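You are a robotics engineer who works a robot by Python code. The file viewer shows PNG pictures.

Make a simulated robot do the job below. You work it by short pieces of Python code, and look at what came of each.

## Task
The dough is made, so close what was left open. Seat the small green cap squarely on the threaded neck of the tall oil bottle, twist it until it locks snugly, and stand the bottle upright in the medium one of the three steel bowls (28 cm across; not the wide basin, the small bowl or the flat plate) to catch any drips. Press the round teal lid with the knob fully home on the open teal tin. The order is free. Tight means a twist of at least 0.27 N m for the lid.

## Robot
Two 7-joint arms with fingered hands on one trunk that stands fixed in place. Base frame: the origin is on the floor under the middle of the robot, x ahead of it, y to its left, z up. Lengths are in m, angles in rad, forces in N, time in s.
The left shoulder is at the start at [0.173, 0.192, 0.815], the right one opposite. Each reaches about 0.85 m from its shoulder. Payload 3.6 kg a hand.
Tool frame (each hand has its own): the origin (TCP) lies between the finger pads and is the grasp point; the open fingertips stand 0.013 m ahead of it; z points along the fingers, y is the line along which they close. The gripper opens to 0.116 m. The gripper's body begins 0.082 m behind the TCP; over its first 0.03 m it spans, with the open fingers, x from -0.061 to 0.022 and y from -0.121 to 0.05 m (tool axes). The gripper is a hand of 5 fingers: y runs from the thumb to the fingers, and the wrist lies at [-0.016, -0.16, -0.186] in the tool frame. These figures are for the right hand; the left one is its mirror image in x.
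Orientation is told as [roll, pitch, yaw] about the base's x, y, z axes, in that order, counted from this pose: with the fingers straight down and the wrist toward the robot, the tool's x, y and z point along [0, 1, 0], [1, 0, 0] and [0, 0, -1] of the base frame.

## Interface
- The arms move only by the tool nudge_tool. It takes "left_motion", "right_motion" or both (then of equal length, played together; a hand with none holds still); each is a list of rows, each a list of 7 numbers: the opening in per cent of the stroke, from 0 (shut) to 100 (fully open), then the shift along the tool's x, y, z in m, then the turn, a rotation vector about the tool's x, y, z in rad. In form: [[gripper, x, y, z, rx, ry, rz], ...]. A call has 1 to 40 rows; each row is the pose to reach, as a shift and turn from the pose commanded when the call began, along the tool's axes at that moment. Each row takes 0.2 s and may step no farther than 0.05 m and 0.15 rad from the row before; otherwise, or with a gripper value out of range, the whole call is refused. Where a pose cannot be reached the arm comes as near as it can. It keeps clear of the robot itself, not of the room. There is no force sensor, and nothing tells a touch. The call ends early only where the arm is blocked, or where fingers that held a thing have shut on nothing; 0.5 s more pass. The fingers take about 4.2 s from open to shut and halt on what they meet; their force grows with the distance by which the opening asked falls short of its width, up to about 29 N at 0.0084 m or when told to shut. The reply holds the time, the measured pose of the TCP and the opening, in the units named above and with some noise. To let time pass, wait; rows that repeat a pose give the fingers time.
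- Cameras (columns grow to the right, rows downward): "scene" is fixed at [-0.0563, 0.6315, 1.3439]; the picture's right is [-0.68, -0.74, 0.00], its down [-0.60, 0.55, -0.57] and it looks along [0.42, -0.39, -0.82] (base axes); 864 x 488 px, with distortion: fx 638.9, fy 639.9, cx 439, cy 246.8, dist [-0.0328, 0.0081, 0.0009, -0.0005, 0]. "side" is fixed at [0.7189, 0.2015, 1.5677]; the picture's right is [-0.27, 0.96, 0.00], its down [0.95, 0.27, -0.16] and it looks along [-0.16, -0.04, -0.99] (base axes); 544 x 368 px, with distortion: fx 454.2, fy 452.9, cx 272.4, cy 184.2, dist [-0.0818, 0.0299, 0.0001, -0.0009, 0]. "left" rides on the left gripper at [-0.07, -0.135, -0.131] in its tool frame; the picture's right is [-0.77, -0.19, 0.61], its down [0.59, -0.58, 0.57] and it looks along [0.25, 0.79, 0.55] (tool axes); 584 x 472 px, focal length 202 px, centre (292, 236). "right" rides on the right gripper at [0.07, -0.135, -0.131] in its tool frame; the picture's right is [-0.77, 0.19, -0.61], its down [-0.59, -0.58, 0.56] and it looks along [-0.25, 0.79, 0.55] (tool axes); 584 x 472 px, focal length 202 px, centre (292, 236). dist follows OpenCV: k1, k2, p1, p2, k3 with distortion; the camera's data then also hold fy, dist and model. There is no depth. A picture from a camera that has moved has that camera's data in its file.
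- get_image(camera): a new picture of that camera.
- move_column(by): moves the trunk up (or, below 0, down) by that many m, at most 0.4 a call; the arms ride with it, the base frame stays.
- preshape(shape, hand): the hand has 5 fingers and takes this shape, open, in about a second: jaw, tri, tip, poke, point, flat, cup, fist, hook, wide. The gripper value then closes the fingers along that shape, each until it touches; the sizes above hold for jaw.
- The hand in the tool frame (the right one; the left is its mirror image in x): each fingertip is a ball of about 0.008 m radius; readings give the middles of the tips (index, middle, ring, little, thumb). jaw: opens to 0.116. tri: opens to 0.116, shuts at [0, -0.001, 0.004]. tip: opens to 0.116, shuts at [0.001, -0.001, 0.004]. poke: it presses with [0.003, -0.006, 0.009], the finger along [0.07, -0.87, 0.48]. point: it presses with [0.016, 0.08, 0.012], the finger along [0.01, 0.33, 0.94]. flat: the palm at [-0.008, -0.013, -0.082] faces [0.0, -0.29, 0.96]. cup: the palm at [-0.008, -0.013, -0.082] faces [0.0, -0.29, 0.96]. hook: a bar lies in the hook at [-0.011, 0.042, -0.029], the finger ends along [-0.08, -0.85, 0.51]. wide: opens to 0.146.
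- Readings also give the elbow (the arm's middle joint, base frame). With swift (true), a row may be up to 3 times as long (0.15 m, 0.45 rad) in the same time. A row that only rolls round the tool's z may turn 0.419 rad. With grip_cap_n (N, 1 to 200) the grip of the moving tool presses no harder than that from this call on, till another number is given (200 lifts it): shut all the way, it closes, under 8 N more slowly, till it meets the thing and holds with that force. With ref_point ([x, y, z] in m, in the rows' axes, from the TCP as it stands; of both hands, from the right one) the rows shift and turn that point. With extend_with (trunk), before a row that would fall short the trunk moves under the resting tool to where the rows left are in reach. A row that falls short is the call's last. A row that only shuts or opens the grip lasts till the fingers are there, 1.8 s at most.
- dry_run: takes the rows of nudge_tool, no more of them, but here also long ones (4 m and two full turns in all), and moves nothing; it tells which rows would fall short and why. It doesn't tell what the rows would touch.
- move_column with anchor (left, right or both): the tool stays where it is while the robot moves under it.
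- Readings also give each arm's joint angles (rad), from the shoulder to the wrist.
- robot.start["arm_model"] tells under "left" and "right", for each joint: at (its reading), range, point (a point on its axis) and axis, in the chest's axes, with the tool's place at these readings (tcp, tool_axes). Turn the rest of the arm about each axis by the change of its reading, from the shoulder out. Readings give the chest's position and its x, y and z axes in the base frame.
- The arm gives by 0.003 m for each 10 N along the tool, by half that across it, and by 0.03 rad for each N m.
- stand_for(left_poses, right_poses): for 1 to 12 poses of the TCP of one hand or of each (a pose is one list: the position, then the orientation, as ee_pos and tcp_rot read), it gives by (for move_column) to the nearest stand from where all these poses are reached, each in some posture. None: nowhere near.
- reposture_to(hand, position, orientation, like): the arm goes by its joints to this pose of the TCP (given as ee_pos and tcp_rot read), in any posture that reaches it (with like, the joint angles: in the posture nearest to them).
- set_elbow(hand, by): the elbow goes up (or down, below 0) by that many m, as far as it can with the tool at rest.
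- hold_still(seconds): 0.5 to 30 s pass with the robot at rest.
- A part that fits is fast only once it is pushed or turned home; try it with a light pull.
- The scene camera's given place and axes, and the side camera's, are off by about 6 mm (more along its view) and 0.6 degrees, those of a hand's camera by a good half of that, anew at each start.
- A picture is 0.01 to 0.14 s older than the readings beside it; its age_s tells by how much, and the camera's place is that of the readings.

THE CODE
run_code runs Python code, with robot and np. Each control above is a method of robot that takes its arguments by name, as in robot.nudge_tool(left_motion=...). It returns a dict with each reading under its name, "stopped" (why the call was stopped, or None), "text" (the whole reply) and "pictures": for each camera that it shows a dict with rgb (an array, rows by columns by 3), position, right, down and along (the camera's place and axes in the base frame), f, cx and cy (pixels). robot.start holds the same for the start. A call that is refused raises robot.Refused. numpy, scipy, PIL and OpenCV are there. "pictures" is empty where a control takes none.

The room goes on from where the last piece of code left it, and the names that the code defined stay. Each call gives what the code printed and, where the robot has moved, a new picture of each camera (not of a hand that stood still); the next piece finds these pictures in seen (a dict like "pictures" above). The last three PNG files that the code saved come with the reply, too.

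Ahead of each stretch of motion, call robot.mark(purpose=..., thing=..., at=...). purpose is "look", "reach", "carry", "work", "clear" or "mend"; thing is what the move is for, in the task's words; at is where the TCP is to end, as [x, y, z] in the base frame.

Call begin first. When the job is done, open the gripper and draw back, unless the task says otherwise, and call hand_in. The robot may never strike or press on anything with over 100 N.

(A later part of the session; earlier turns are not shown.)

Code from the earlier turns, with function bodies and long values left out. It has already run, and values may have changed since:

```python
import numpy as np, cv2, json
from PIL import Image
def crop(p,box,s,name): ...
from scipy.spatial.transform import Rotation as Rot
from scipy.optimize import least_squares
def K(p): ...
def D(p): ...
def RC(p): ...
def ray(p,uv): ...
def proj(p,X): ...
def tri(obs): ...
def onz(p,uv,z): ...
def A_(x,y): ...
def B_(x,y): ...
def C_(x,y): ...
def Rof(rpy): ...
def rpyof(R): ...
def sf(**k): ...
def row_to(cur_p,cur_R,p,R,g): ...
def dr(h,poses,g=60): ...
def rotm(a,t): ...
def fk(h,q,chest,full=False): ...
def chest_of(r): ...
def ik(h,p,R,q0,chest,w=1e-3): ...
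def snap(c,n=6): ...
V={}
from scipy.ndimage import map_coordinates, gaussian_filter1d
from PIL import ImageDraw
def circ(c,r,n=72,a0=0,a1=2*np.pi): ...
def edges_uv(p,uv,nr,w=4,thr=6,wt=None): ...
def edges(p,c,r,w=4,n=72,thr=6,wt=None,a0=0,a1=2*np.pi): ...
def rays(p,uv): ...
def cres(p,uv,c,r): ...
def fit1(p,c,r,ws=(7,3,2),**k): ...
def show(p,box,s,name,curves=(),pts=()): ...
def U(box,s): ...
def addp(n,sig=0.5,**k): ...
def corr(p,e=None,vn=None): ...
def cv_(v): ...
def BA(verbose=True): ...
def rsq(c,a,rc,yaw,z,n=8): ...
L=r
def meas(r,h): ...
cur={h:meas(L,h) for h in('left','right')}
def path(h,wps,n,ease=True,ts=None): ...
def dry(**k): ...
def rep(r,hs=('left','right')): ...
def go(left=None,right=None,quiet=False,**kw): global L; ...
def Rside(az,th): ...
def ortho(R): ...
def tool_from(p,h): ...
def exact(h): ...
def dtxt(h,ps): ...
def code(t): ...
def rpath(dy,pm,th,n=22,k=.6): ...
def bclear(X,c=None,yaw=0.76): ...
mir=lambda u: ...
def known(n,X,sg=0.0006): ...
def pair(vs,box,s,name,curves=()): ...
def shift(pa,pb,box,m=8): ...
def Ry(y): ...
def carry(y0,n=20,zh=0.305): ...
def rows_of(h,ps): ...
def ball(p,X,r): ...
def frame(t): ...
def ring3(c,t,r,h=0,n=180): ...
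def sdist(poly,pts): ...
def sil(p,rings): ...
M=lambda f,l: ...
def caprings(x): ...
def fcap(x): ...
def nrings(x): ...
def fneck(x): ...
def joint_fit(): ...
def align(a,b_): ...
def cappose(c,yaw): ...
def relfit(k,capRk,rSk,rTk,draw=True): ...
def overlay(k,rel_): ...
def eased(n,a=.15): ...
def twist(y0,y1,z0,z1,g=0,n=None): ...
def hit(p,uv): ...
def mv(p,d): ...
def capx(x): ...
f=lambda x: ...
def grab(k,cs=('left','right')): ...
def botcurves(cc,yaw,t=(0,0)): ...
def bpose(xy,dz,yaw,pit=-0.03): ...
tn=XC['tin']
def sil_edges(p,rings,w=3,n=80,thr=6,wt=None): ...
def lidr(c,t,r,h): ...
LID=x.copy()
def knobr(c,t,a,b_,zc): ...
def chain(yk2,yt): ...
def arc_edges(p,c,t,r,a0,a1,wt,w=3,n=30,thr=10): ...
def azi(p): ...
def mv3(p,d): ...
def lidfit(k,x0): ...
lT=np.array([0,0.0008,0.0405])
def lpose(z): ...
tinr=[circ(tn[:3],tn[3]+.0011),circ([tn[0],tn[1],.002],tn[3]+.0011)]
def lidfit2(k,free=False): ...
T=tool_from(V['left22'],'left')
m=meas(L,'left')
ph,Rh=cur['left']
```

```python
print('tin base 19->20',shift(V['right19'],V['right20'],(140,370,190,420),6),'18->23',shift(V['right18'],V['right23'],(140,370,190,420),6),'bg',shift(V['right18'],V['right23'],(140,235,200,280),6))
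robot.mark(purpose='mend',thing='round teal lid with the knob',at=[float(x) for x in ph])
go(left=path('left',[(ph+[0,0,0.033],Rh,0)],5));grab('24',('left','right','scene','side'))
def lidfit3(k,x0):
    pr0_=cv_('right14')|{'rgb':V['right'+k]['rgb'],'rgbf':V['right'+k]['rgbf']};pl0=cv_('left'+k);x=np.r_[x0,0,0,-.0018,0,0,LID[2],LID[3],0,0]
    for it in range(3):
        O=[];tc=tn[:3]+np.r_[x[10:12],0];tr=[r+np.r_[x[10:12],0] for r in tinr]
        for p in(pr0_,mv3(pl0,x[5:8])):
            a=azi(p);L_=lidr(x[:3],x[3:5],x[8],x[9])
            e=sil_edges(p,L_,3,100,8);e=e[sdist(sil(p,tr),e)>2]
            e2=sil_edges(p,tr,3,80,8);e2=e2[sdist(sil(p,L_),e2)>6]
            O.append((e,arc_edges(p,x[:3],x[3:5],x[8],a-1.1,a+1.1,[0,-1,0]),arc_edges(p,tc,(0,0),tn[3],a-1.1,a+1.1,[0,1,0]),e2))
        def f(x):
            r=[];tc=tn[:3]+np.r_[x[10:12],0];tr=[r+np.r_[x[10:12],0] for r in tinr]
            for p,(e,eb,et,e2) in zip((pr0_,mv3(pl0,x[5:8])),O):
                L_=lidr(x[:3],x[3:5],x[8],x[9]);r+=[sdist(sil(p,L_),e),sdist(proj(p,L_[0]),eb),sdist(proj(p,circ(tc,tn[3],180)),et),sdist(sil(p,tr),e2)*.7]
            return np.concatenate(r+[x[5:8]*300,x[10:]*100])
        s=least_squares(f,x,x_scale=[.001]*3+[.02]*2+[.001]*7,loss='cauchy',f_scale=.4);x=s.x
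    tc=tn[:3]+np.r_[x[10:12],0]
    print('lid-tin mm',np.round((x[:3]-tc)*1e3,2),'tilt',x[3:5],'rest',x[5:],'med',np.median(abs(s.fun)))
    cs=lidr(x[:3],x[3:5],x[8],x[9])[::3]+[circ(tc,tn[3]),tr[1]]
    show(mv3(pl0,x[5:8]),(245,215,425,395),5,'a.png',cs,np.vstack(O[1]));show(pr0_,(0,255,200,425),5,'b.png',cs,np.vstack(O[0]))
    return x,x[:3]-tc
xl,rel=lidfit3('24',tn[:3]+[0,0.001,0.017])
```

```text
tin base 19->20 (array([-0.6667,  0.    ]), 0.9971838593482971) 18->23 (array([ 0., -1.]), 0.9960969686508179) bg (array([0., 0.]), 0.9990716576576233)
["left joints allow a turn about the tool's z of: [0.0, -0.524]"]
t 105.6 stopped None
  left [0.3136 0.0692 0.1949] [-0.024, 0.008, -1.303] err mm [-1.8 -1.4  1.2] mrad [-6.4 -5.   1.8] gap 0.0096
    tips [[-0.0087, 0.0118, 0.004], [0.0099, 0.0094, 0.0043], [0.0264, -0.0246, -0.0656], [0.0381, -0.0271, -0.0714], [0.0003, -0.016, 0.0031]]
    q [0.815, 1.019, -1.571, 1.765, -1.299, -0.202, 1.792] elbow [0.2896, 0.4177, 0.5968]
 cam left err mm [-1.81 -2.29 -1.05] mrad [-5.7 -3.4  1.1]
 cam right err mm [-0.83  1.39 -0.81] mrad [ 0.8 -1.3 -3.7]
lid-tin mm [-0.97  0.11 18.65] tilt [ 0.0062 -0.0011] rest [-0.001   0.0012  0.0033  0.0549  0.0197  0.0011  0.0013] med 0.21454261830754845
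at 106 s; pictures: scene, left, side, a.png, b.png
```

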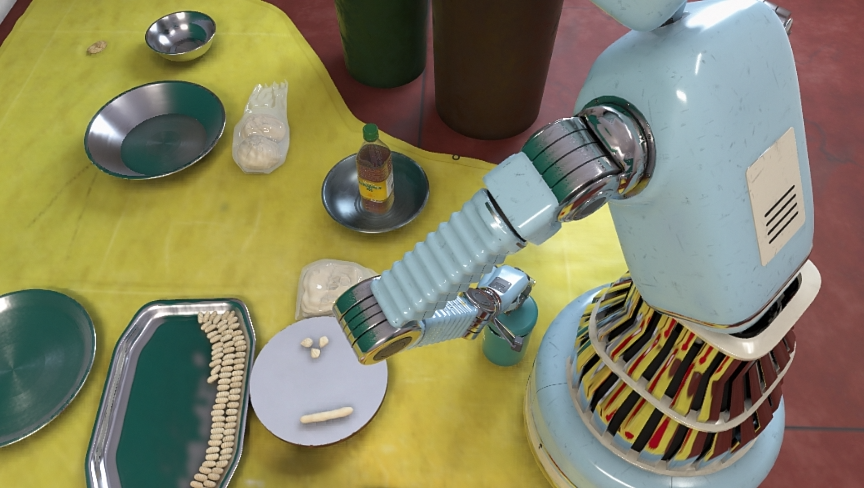

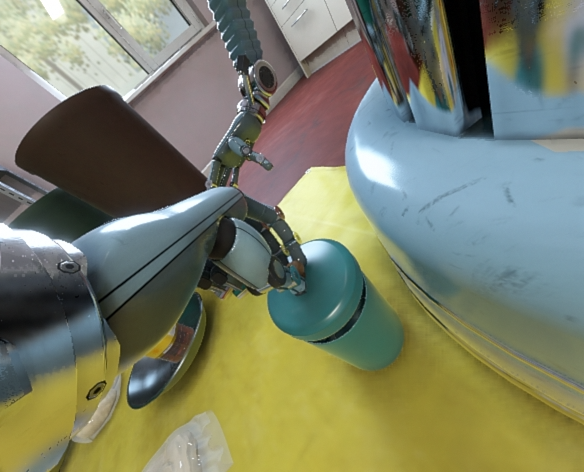

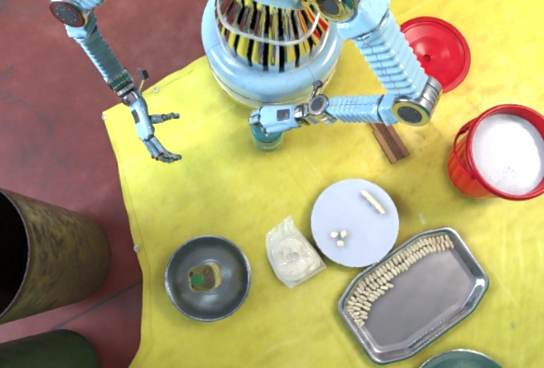

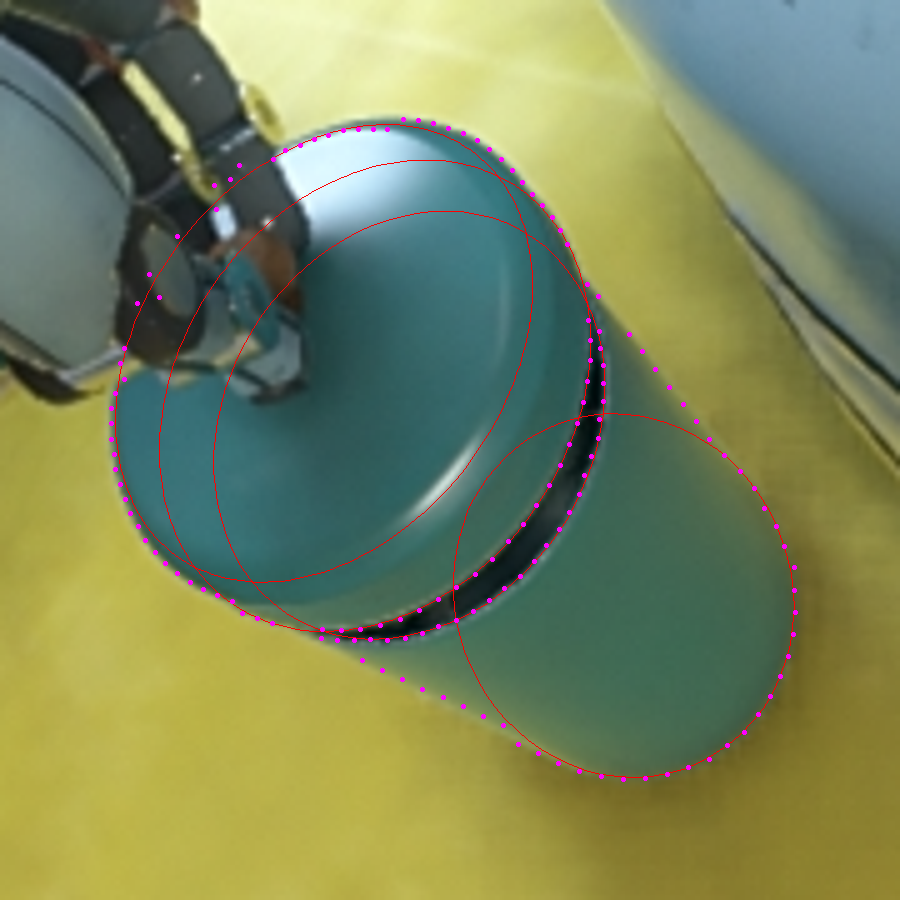

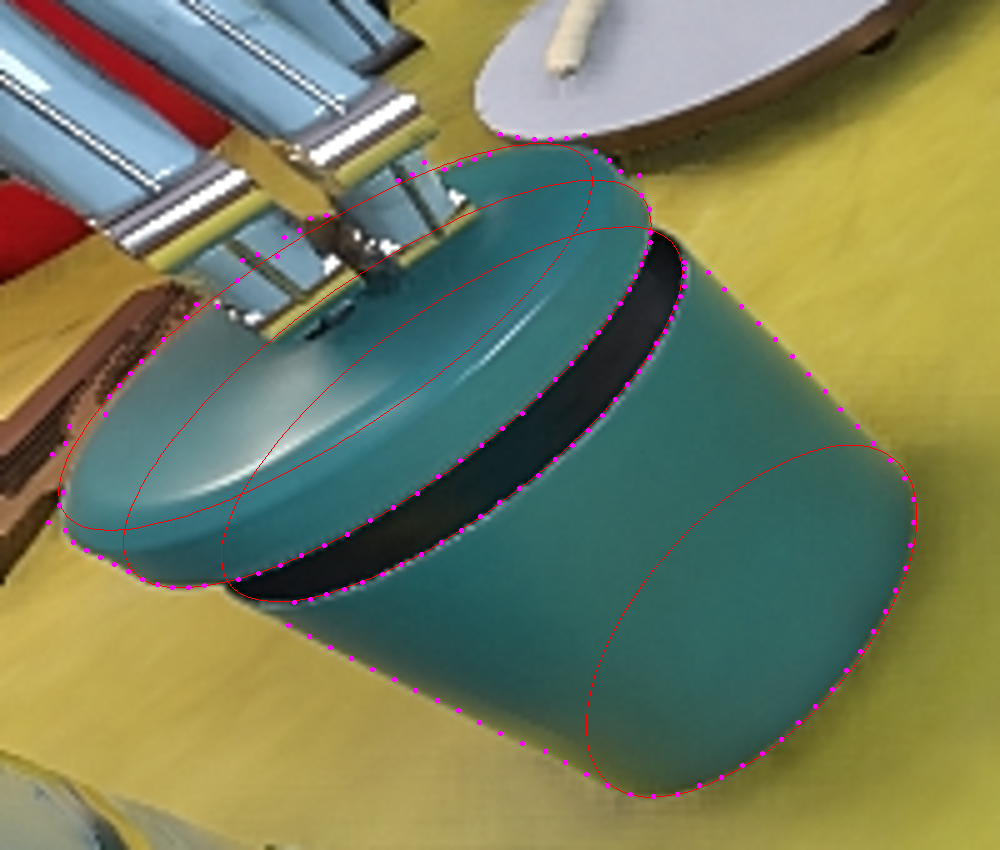

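```python
p0,Rl0=cur['left'];c_=p0+Rl0@lT
TC=c_-rel*[.7,1,1];Rl=Rl0
def depth(k):
    a=shift(V['right22'],V['right'+k],(34,355,70,392),12)[0];b_=shift(V['right22'],V['right'+k],(118,294,150,318),12)[0];c=shift(V['right22'],V['right'+k],(140,370,190,420),12)[0]
    return np.round(a,2),np.round(b_,2),np.round(c,2)
pq=cv_('right14');print('px per mm up',proj(pq,[tn[0]-.054,tn[1],.131])-proj(pq,[tn[0]-.054,tn[1],.13]),proj(pq,[tn[0]+.054,tn[1],.131])-proj(pq,[tn[0]+.054,tn[1],.13]))
def step(zs,k):
    r=go(left=[(*lpose(z),0) for z in zs],quiet=True);grab(k,('right',));e=exact('left');m=meas(r,'left')
    print('cmd',zs[-1],'give mm',np.round(((e[0]+m[0])/2-cur['left'][0])*1e3,1),'mrad',np.round(Rot.from_matrix(e[1]@cur['left'][1].T).as_rotvec()*1e3,1),depth(k));return r
step([0.016,0.011,0.005,0.001,-0.003,-0.007,-0.0105],'25')
for i,z in enumerate((-0.0125,-0.0145,-0.017,-0.020)):
    r=step([z],str(26+i))
    if r['stopped']: break
```

```text
px per mm up [[-0.7377 -0.3606]] [[-0.4044 -0.4064]]
["left joints allow a turn about the tool's z of: [0.698, 0.0]"]
 cam right err mm [-0.82  1.63 -1.05] mrad [ 0.8 -0.9 -3.3]
cmd -0.0105 give mm [-1.4 -2.1 -0.3] mrad [-5.6 -1.8  0.3] (array([-1.17, -1.67]), array([-0.5 , -1.83]), array([ 0.83, -0.67]))
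["left joints allow a turn about the tool's z of: [0.698, 0.0]"]
 cam right err mm [-0.84  1.37 -0.83] mrad [ 0.6 -1.3 -3.6]
cmd -0.0125 give mm [ 0.2 -2.7 -1.1] mrad [-7.8 -4.   2. ] (array([ 1.  , -1.83]), array([ 0.67, -1.5 ]), array([ 1.  , -0.83]))
["left joints allow a turn about the tool's z of: [0.698, 0.0]"]
 cam right err mm [-0.82  1.4  -0.9 ] mrad [ 0.8 -1.4 -3.6]
cmd -0.0145 give mm [-0.  -1.2  0.2] mrad [-8.  -1.3  0.1] (array([ 1.33, -1.33]), array([ 0.83, -1.  ]), array([ 0.83, -0.83]))
["left joints allow a turn about the tool's z of: [0.698, -0.524]"]
 cam right err mm [-0.9   1.54 -0.75] mrad [ 0.9 -1.7 -3.4]
cmd -0.017 give mm [ 0.  -1.3  2.7] mrad [-6.5 -0.6 -0.2] (array([ 1.5 , -1.33]), array([ 1., -1.]), array([ 1.  , -0.83]))
["left joints allow a turn about the tool's z of: [0.698, -0.524]"]
 cam right err mm [-0.96  1.46 -0.71] mrad [ 1.1 -2.  -3.4]
cmd -0.02 give mm [ 0.1 -1.   5.2] mrad [-4.9  0.1 -0. ] (array([ 1.67, -1.33]), array([ 1., -1.]), array([ 1.  , -0.83]))
at 109 s; pictures: scene, left, side
```

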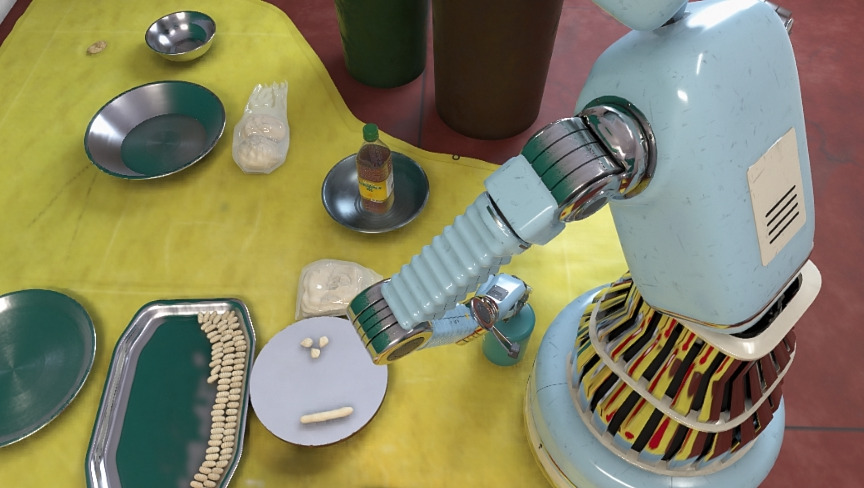

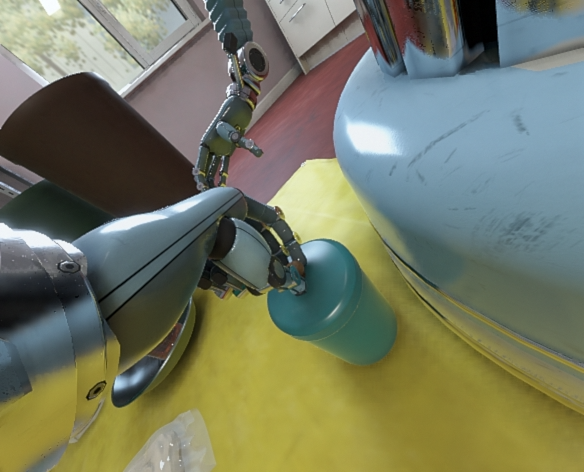

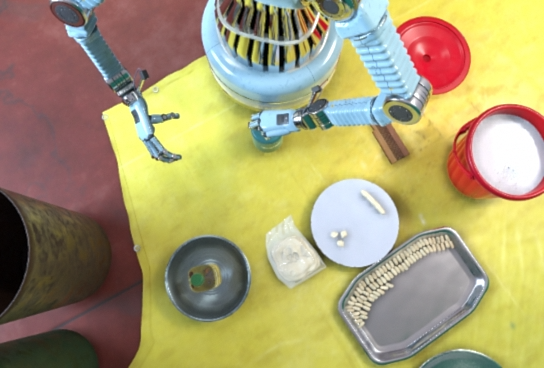

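```python
r=step([-0.025,-0.0305,-0.0305],'30')
if r['stopped']:
    T=exact('left');m=meas(r,'left');cur['left']=((T[0]+m[0])/2,ortho(T[1]+m[1]))
pair(['right29','right30'],(20,270,200,425),3.8,'c.png')
```

```text
["left joints allow a turn about the tool's z of: [0.698, 0.0]", 'stopped in row 3 (left hand): the arm was blocked; the commanded pose is now the measured one']
t 110.3 stopped stopped in row 3 (left hand): the arm was blocked; the commanded pose is now the measured one
  left [0.3172 0.0698 0.1607] [-0.033, 0.019, -1.31] err mm [ 1.1 -0.7 16.2] mrad [ 1.8  6.5 -5.1] gap 0.0096
    tips [[-0.0093, 0.0121, 0.0051], [0.0099, 0.0094, 0.0043], [0.0264, -0.0246, -0.0656], [0.0381, -0.0271, -0.0714], [0.0003, -0.016, 0.0031]]
    q [0.794, 0.941, -1.543, 1.609, -1.686, -0.166, 2.176] elbow [0.2839, 0.3997, 0.5783]
 cam right err mm [-0.93  0.86 -0.92] mrad [ 0.6 -1.4 -4.5]
cmd -0.0305 give mm [ 1.7 -1.  15.6] mrad [ 2.1  7.5 -2. ] (array([ 2.33, -2.33]), array([ 1.33, -1.33]), array([ 1.17, -2.  ]))
at 110 s; pictures: scene, side, c.png
```

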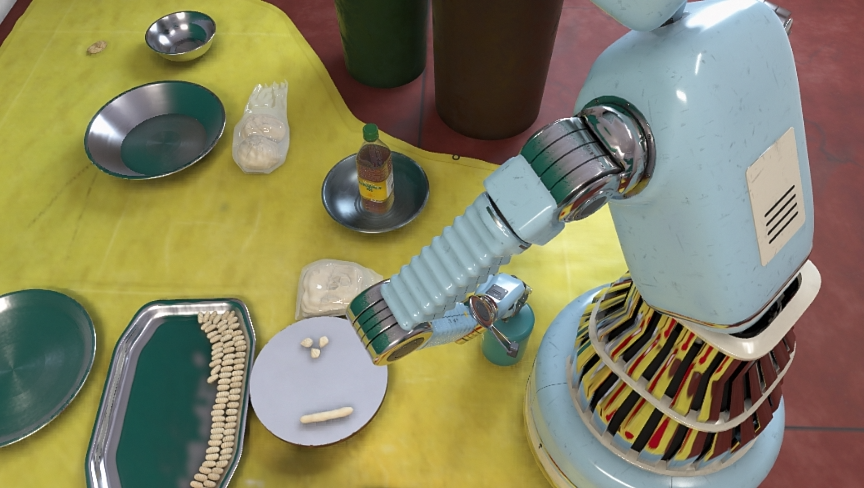

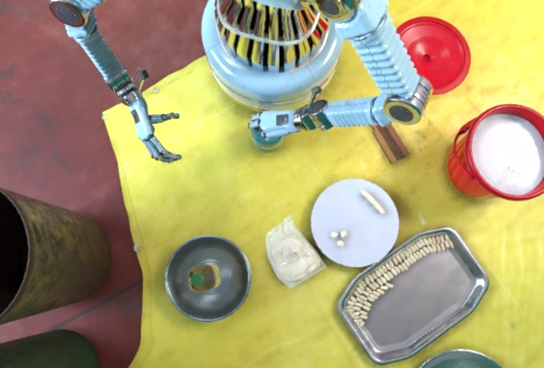

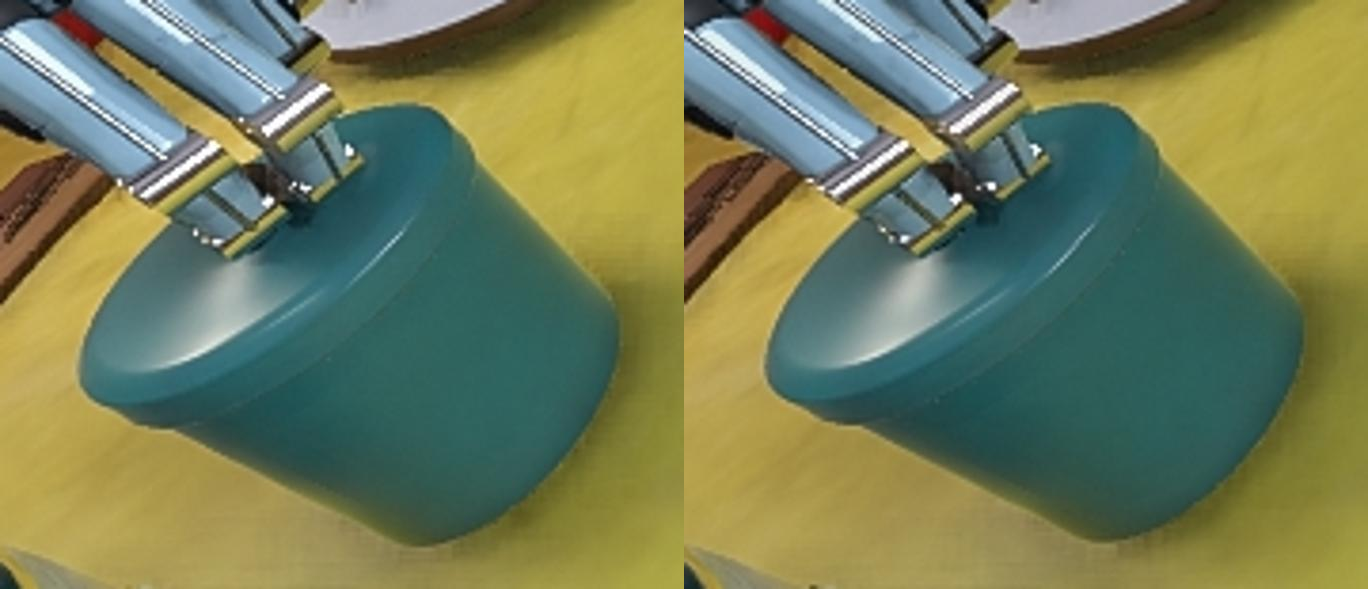

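```python
ph,Rh=cur['left']
robot.mark(purpose='work',thing='round teal lid with the knob',at=[float(x) for x in ph+[0,0,.005]])
go(left=[(ph+[0,0,z],Rh,0) for z in(0.001,0.0025,0.004,0.005)]);grab('31',('left','right','scene','side'))
print(depth('30'),depth('31'))
pair(['right30','right31'],(20,270,200,425),3.8,'c.png')
```

```text
["left joints allow a turn about the tool's z of: [0.698, 0.0]"]
t 111.2 stopped None
  left [0.3179 0.0689 0.1653] [-0.032, 0.014, -1.309] err mm [ 0.1 -0.6  0.2] mrad [-4.7 -2.8 -0.6] gap 0.0096
    tips [[-0.0093, 0.0121, 0.0051], [0.0099, 0.0094, 0.0043], [0.0264, -0.0246, -0.0656], [0.0381, -0.0271, -0.0714], [0.0003, -0.016, 0.0031]]
    q [0.784, 0.946, -1.527, 1.625, -1.67, -0.161, 2.152] elbow [0.2829, 0.4058, 0.58]
 cam left err mm [-1.19 -1.89 -2.69] mrad [-3.9 -0.6  1.7]
 cam right err mm [-0.83  1.44 -0.98] mrad [ 0.8 -1.6 -3.3]
(array([ 2.33, -2.33]), array([ 1.33, -1.33]), array([ 1.17, -2.  ])) (array([ 0.17, -3.5 ]), array([ 0.5 , -2.83]), array([ 2., -2.]))
at 111 s; pictures: scene, left, side, c.png
```

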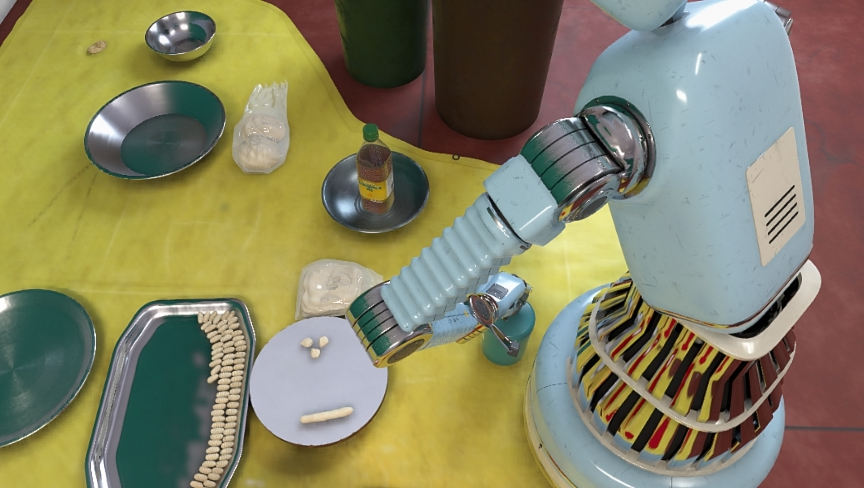

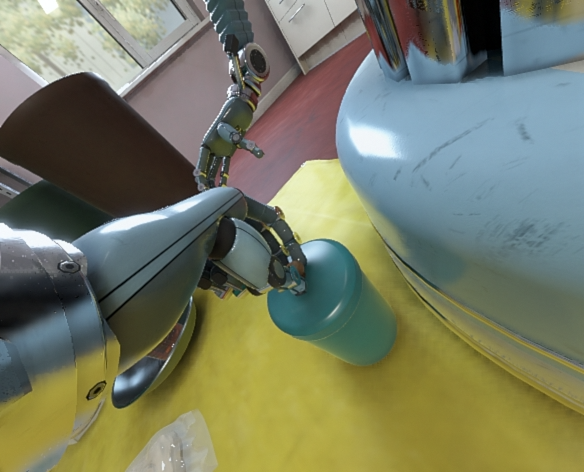

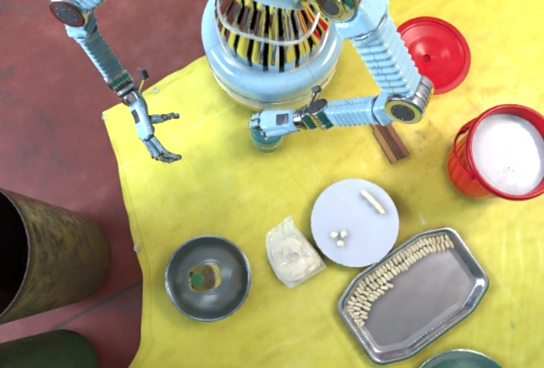

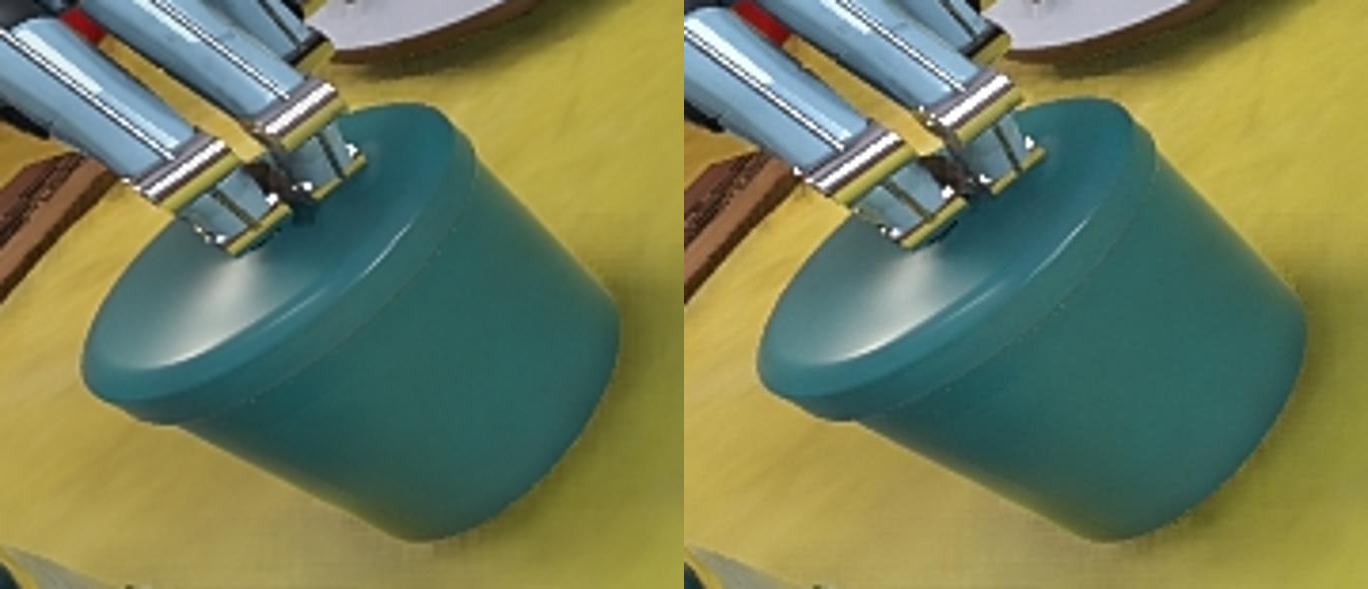

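```python
def ecc(va,vb,box):
    a=V[va]['rgbf'];b_=V[vb]['rgbf'];ch_=lambda im:((im[...,0]-im[...,2])/(im.sum(2)+30)).astype(np.float32)
    a=cv2.GaussianBlur(ch_(a),(0,0),.8);b_=cv2.GaussianBlur(ch_(b_),(0,0),.8)
    yy,xx=np.mgrid[box[1]:box[3],box[0]:box[2]];A=a[yy,xx].ravel()
    f=lambda d:map_coordinates(b_,[yy.ravel()+d[1],xx.ravel()+d[0]],order=3,output=float)*d[2]+d[3]-A
    return np.round(least_squares(f,[0.1,0.1,1,0],diff_step=1e-2).x[:2],2)
for k in('18','19','20','21','23','24','25','26','27','28','29','30','31'):
    print(k,'R base',ecc('right22','right'+k,(125,362,190,420)),'R lidL',ecc('right22','right'+k,(34,355,62,390)) if k not in('18','19','24') else '','R lidR',ecc('right22','right'+k,(118,293,148,313)) if k not in('18','19','24') else '','bg',ecc('right22','right'+k,(140,235,200,280)),
      ('L base',ecc('left22','left'+k,(355,320,408,375)),'L lid',ecc('left22','left'+k,(262,300,300,343))) if 'left'+k in V and k in('20','21','23','31') else '')
for nm,pp_,X in(('R',pq,[tn[0]+.02,tn[1]-.048,.002]),('L',cv_('left22'),[tn[0]-.035,tn[1]+.038,.002])):
    print(nm,[np.round(proj(pp_,np.array(X)+np.eye(3)[i]*.001)-proj(pp_,X),2) for i in range(3)])
pair(['left22','left31'],(255,225,415,380),4.2,'a.png')
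```

```text
18 R base [0.42 0.8 ] R lidL  R lidR  bg [ 0.3  -0.17] 
19 R base [0.5  0.89] R lidL  R lidR  bg [ 0.33 -0.1 ] 
20 R base [-0.1   0.79] R lidL [-3.37 -0.64] R lidR [-2.12 -1.47] bg [ 0.31 -0.2 ] ('L base', array([2.3 , 1.56]), 'L lid', array([ 0.17, -0.01]))
21 R base [0.38 0.28] R lidL [0.07 0.34] R lidR [-0.02 -0.08] bg [ 0.38 -0.01] ('L base', array([1.21, 1.74]), 'L lid', array([0.  , 0.12]))
23 R base [ 0.58 -0.28] R lidL [-3.72 -1.88] R lidR [-2.  -2.7] bg [ 0.29 -0.09] ('L base', array([2.17, 2.74]), 'L lid', array([-0.08, -0.01]))
24 R base [ 0.77 -0.5 ] R lidL  R lidR  bg [ 0.24 -0.23] 
25 R base [ 0.9  -0.71] R lidL [-1.34 -1.43] R lidR [-0.64 -1.95] bg [ 0.37 -0.36] 
26 R base [ 0.96 -0.82] R lidL [ 1.04 -1.78] R lidR [ 0.64 -1.52] bg [ 0.26 -0.31] 
27 R base [ 0.98 -1.04] R lidL [ 1.35 -1.29] R lidR [ 0.75 -1.03] bg [ 0.26 -0.26] 
28 R base [ 1.13 -1.04] R lidL [ 1.53 -1.35] R lidR [ 1.04 -0.99] bg [ 0.32 -0.17] 
29 R base [ 1.15 -1.  ] R lidL [ 1.67 -1.36] R lidR [ 1.07 -0.96] bg [ 0.36 -0.15] 
30 R base [ 1.22 -2.03] R lidL [ 2.29 -2.38] R lidR [ 1.39 -1.33] bg [ 0.05 -0.21] 
31 R base [ 1.95 -2.  ] R lidL [ 0.33 -3.3 ] R lidR [ 0.36 -2.88] bg [ 0.34 -0.31] ('L base', array([0.13, 1.55]), 'L lid', array([-0.28, -0.15]))
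R [array([[ 0.52, -0.62]]), array([[-0.34, -0.3 ]]), array([[-0.31, -0.26]])]
L [array([[-0.81,  0.13]]), array([[0.26, 0.88]]), array([[-0.24, -0.21]])]
at 111 s; pictures: a.png
```

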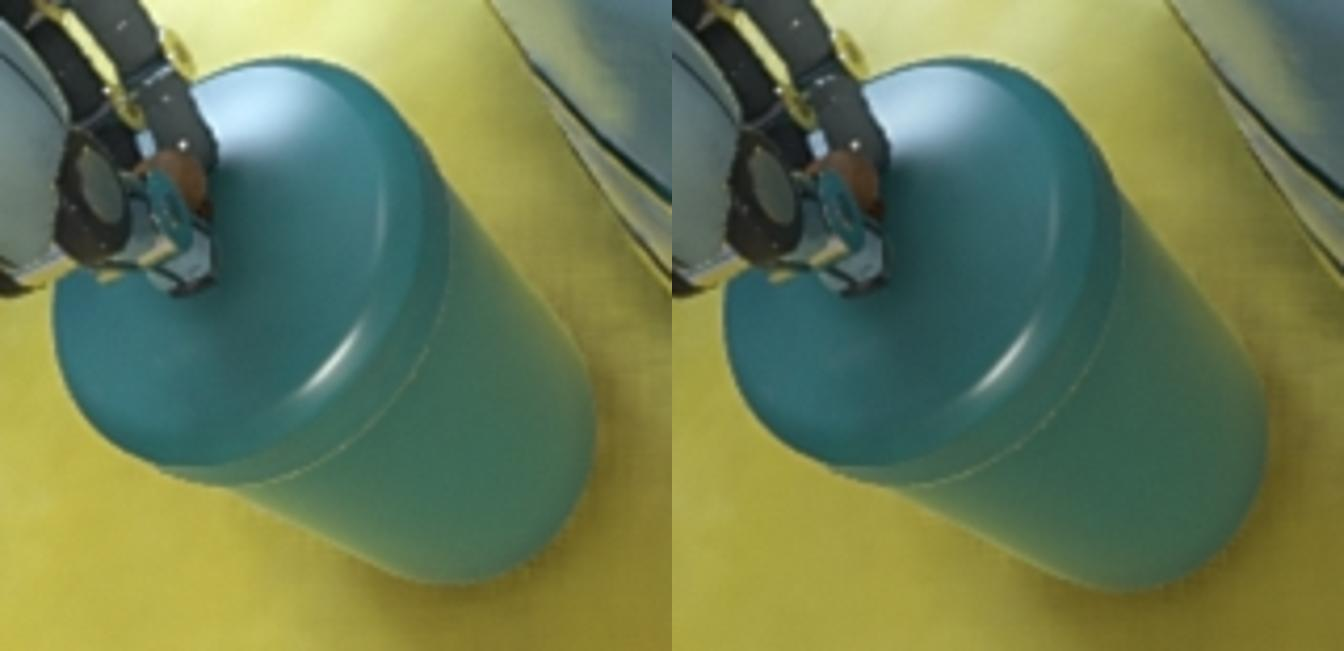

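```python
go(left=[(ph+[0,0,z],Rh,0) for z in(0.007,0.0095,0.012)]);grab('32',('left','right','scene','side'))
k='32';print('R base',ecc('right31','right'+k,(125,362,190,420)),depth('32'),'bg',ecc('right31','right'+k,(140,235,200,280)),'L base',ecc('left31','left'+k,(355,320,408,375)),'scene',ecc('scene31','scene32',(480,345,530,372)))
pair(['right30','right32'],(20,270,200,425),3.8,'c.png')
```

```text
["left joints allow a turn about the tool's z of: [0.0, 0.0]"]
t 112.5 stopped None
  left [0.3173 0.0678 0.1724] [-0.033, 0.012, -1.308] err mm [-0.5 -1.7  0.3] mrad [-6.9 -2.3  0.4] gap 0.0096
    tips [[-0.0093, 0.0121, 0.0051], [0.0099, 0.0094, 0.0043], [0.0264, -0.0246, -0.0656], [0.0381, -0.0271, -0.0714], [0.0003, -0.016, 0.0031]]
    q [0.749, 0.963, -1.47, 1.663, -1.566, -0.12, 2.021] elbow [0.2759, 0.4065, 0.5832]
 cam left err mm [-0.67 -2.75  0.2 ] mrad [-6.2 -2.1  0.1]
 cam right err mm [-0.84  0.34 -1.42] mrad [ 0.6 -0.5 -4.7]
R base [-0.26  0.65] (array([-5.83, -6.5 ]), array([-1.  , -4.17]), array([ 1.67, -1.33])) bg [ 0.   -0.11] L base [3.01 1.89] scene [0.45 0.04]
at 112 s; pictures: scene, left, side, c.png
```

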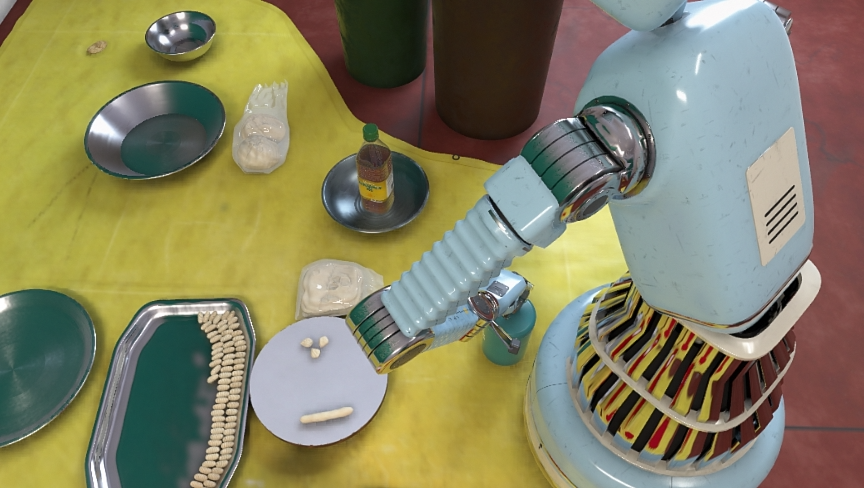

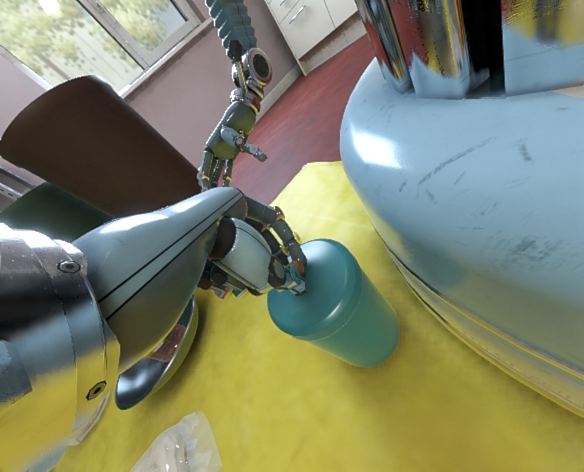

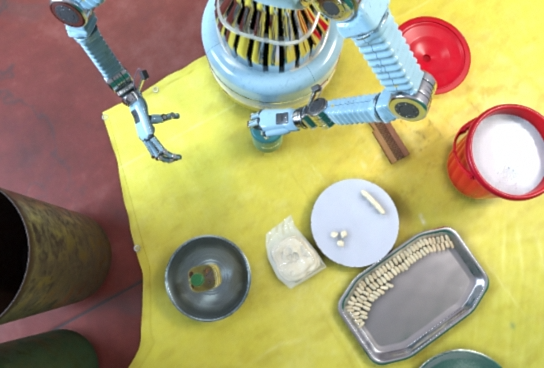

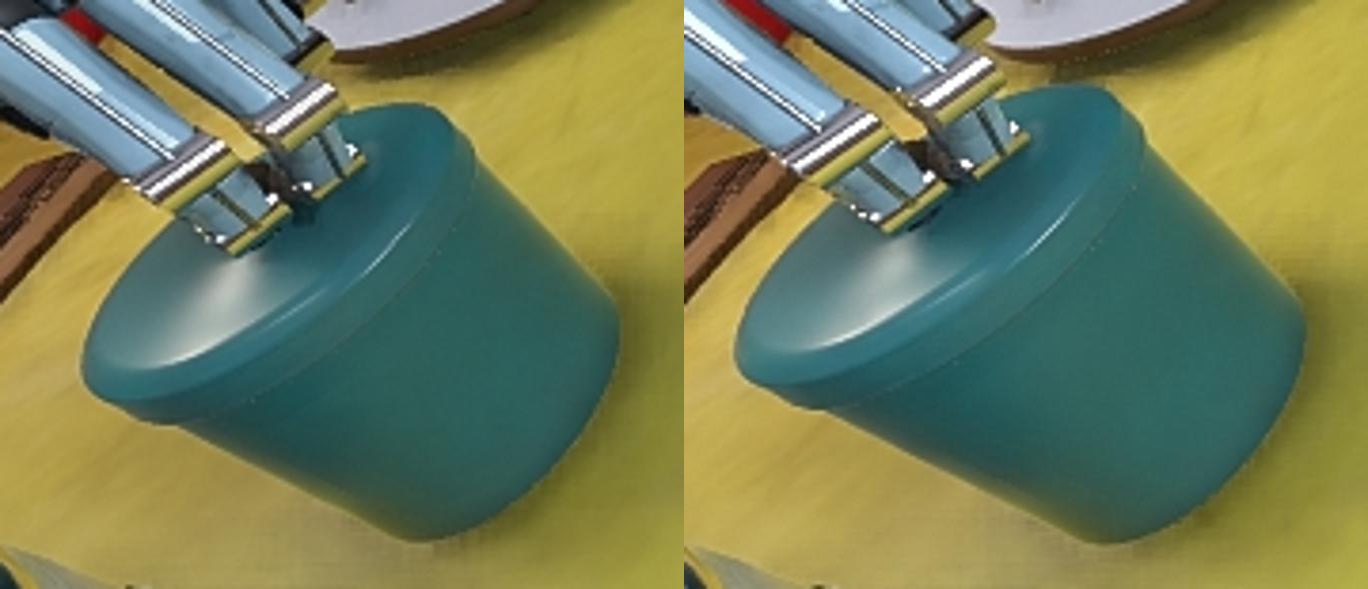

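```python
def enh(p):
    q=dict(p);g=p['rgbf'];b_=cv2.GaussianBlur(g,(0,0),2.5);q['rgb']=np.clip(g*.9+4*(g-b_)+25,0,255).astype(np.uint8);return q
def pr_of(k): return cv_('right14')|{'rgb':V['right'+k]['rgb'],'rgbf':V['right'+k]['rgbf']}
def ridge(p,c,r,a0,a1,w=3,n=60):
    a=np.linspace(a0,a1,n);zs=np.arange(-.005,.0051,.0001);img=p['rgbf'][...,0]*1.0+p['rgbf'][...,1]*.5;out=[]
    pr_=np.array([[map_coordinates(img,u[::-1,None],order=1)[0] for u in proj(p,np.c_[c[0]+r*np.cos(a),c[1]+r*np.sin(a),0*a+c[2]+z])] for z in zs])
    for seg in np.array_split(np.arange(n),5):
        m=-gaussian_filter1d(pr_[:,seg].mean(1),8,order=2,mode='nearest');m[:10]=m[-10:]=-9;out.append(zs[m.argmax()]+c[2])
    return np.array(out)
def stepedge(p,c,r,a0,a1,sg,n=60):
    a=np.linspace(a0,a1,n);zs=np.arange(-.005,.0051,.0001);img=p['rgbf'][...,1];out=[]
    pr_=np.array([[map_coordinates(img,u[::-1,None],order=1)[0] for u in proj(p,np.c_[c[0]+r*np.cos(a),c[1]+r*np.sin(a),0*a+c[2]+z])] for z in zs])
    for seg in np.array_split(np.arange(n),5):
        m=sg*gaussian_filter1d(pr_[:,seg].mean(1),5,order=1,mode='nearest');out.append(zs[m.argmax()]+c[2])
    return np.array(out)
a=azi(pq)
print('rim ridge 18',(ridge(pr_of('18'),tn[:3],.052,a-1.1,a+1.1)-tn[2])*1e3)
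tc24=tn[:3]+[.0011,.0013,0]
print('rim ridge 24',(ridge(pr_of('24'),tc24,.052,a-1.1,a+1.1)-tn[2])*1e3)
print('lid edge 24',(stepedge(pr_of('24'),tc24+[-.001,0,.0186],.0548,a-1.1,a+1.1,-1)-tn[2])*1e3)
Jb=np.linalg.inv(np.array([[.52,-.34],[-.62,-.3]]))
for k,z0 in(('20',-.011),('21',-.0145),('22',-.0145),('23',-.009),('25',-.011),('26',-.013),('27',-.0145),('28',-.0145),('29',-.0145),('30',-.0145),('31',-.011),('32',-.004)):
    d=Jb@ecc('right18','right'+k,(125,362,190,420))*1e-3
    z=(ridge(pr_of(k),tn[:3]+[d[0],d[1],z0],.0548,a-1.1,a+1.1)-tn[2])*1e3;print(k,np.round(d*1e3,1),z,round(z.mean(),1))
show(enh(pr_of('29')),(28,285,160,395),8,'a.png');show(enh(pr_of('24')),(5,275,145,385),8,'b.png')
```

```text
rim ridge 18 [-0.5 -0.6 -0.7 -0.8 -0.8]
rim ridge 24 [-0.4 -0.3 -0.9 -0.8 -1.3]
lid edge 24 [22.7 22.1 15.9 15.8 20.6]
20 [-0.4  0.9] [-8.7 -6.9 -6.9 -9.4 -9.4] -8.3
21 [0.4 0.8] [-13.1 -10.8 -10.6 -10.5 -13.3] -11.7
22 [0.4 1.8] [-13.6 -11.7 -11.5 -11.7 -14.7] -12.6
23 [1.1 1.3] [-9.3 -5.8 -5.6 -8.6 -7.9] -7.4
25 [1.8 1.3] [-11.   -8.5  -7.9  -8.  -10.2] -9.1
26 [1.9 1.4] [-11.8  -9.8  -9.8  -9.8 -13.2] -10.9
27 [2.2 1.7] [-13.7 -10.8 -10.8 -10.5 -13.4] -11.8
28 [2.3 1.4] [-13.4 -10.9 -10.8 -14.  -13.4] -12.5
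29 [2.3 1.3] [-13.4 -11.  -10.8 -10.7 -13.4] -11.9
30 [3.3 2.7] [-14.7 -11.9 -11.8 -11.5 -13.7] -12.7
31 [3.8 1.4] [-8.6 -8.  -7.5 -7.5 -9.3] -8.2
32 [3.  0.9] [-0.6  0.1  0.1  0.1 -2.8] -0.6
at 112 s; pictures: a.png, b.png
```

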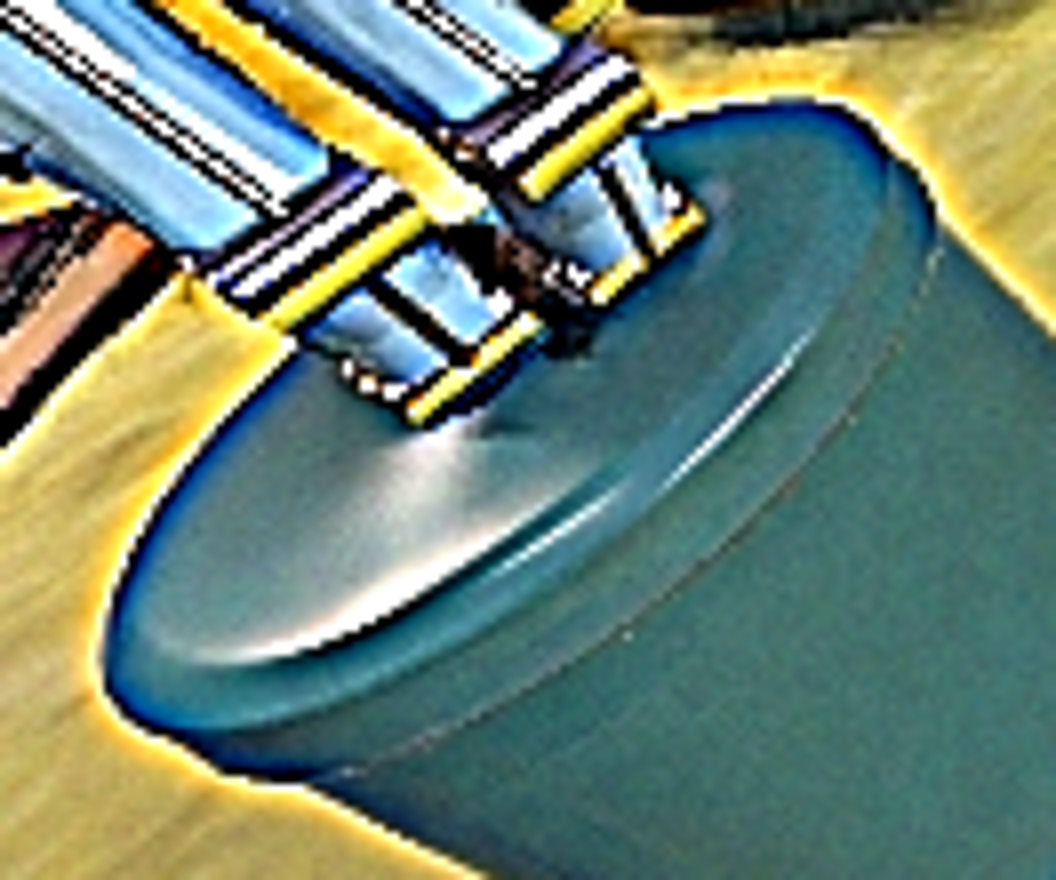

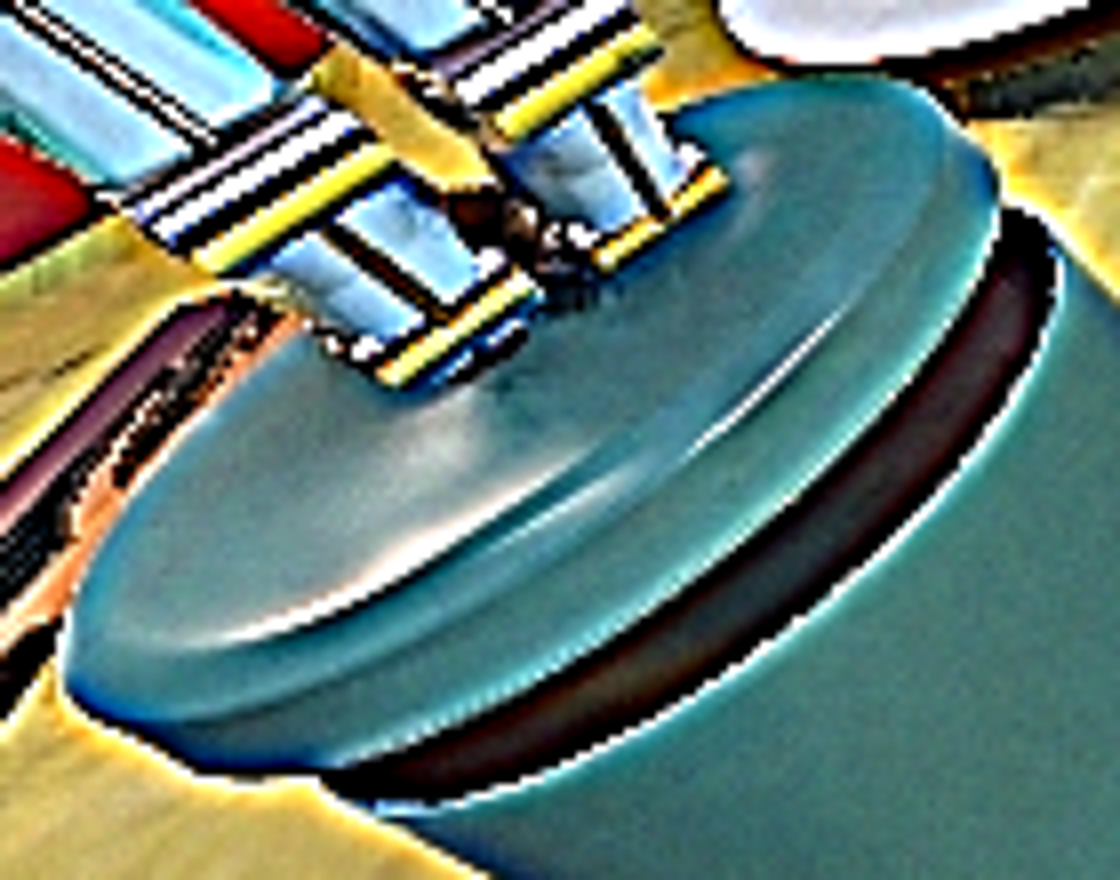

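```python
def unwrap(p,c,r,z0=-.022,z1=.012,sc=20):
    a=azi(p)+np.linspace(-1.3,1.3,260);zs=np.arange(z1,z0,-.001/sc)
    X=np.array([np.c_[c[0]+r*np.cos(a),c[1]+r*np.sin(a),0*a+c[2]+z] for z in zs]).reshape(-1,3);u=proj(p,X)
    g=p['rgbf'];b_=cv2.GaussianBlur(g,(0,0),2.5);g=g*.9+2.5*(g-b_)+25
    im=np.stack([map_coordinates(g[...,i],[u[:,1],u[:,0]],order=3).reshape(len(zs),-1) for i in range(3)],-1)
    im=gaussian_filter1d(im,5,axis=1);im=Image.fromarray(np.clip(im,0,255).astype(np.uint8));d=ImageDraw.Draw(im)
    for z in range(int(z0*1e3),int(z1*1e3)+1,2):
        y=(z1*1e3-z)*sc;d.line((0,y,10,y),fill=(255,0,0));d.line((125,y,135,y),fill=(255,0,0));d.text((12,y-5),str(z),fill=(255,255,0))
    return np.array(im)
def tin_at(k):
    d=Jb@ecc('right18','right'+k,(125,362,190,420))*1e-3;return tn[:3]+[d[0],d[1],0]
ims=[unwrap(pr_of('18'),tn[:3],.052),unwrap(pr_of('21'),tin_at('21'),.0548),unwrap(pr_of('27'),tin_at('27'),.0548),unwrap(pr_of('29'),tin_at('29'),.0548),unwrap(pr_of('32'),tin_at('32'),.0548)]
Image.fromarray(np.hstack(ims)).save('a.png')
```

```text
at 112 s; pictures: a.png
```

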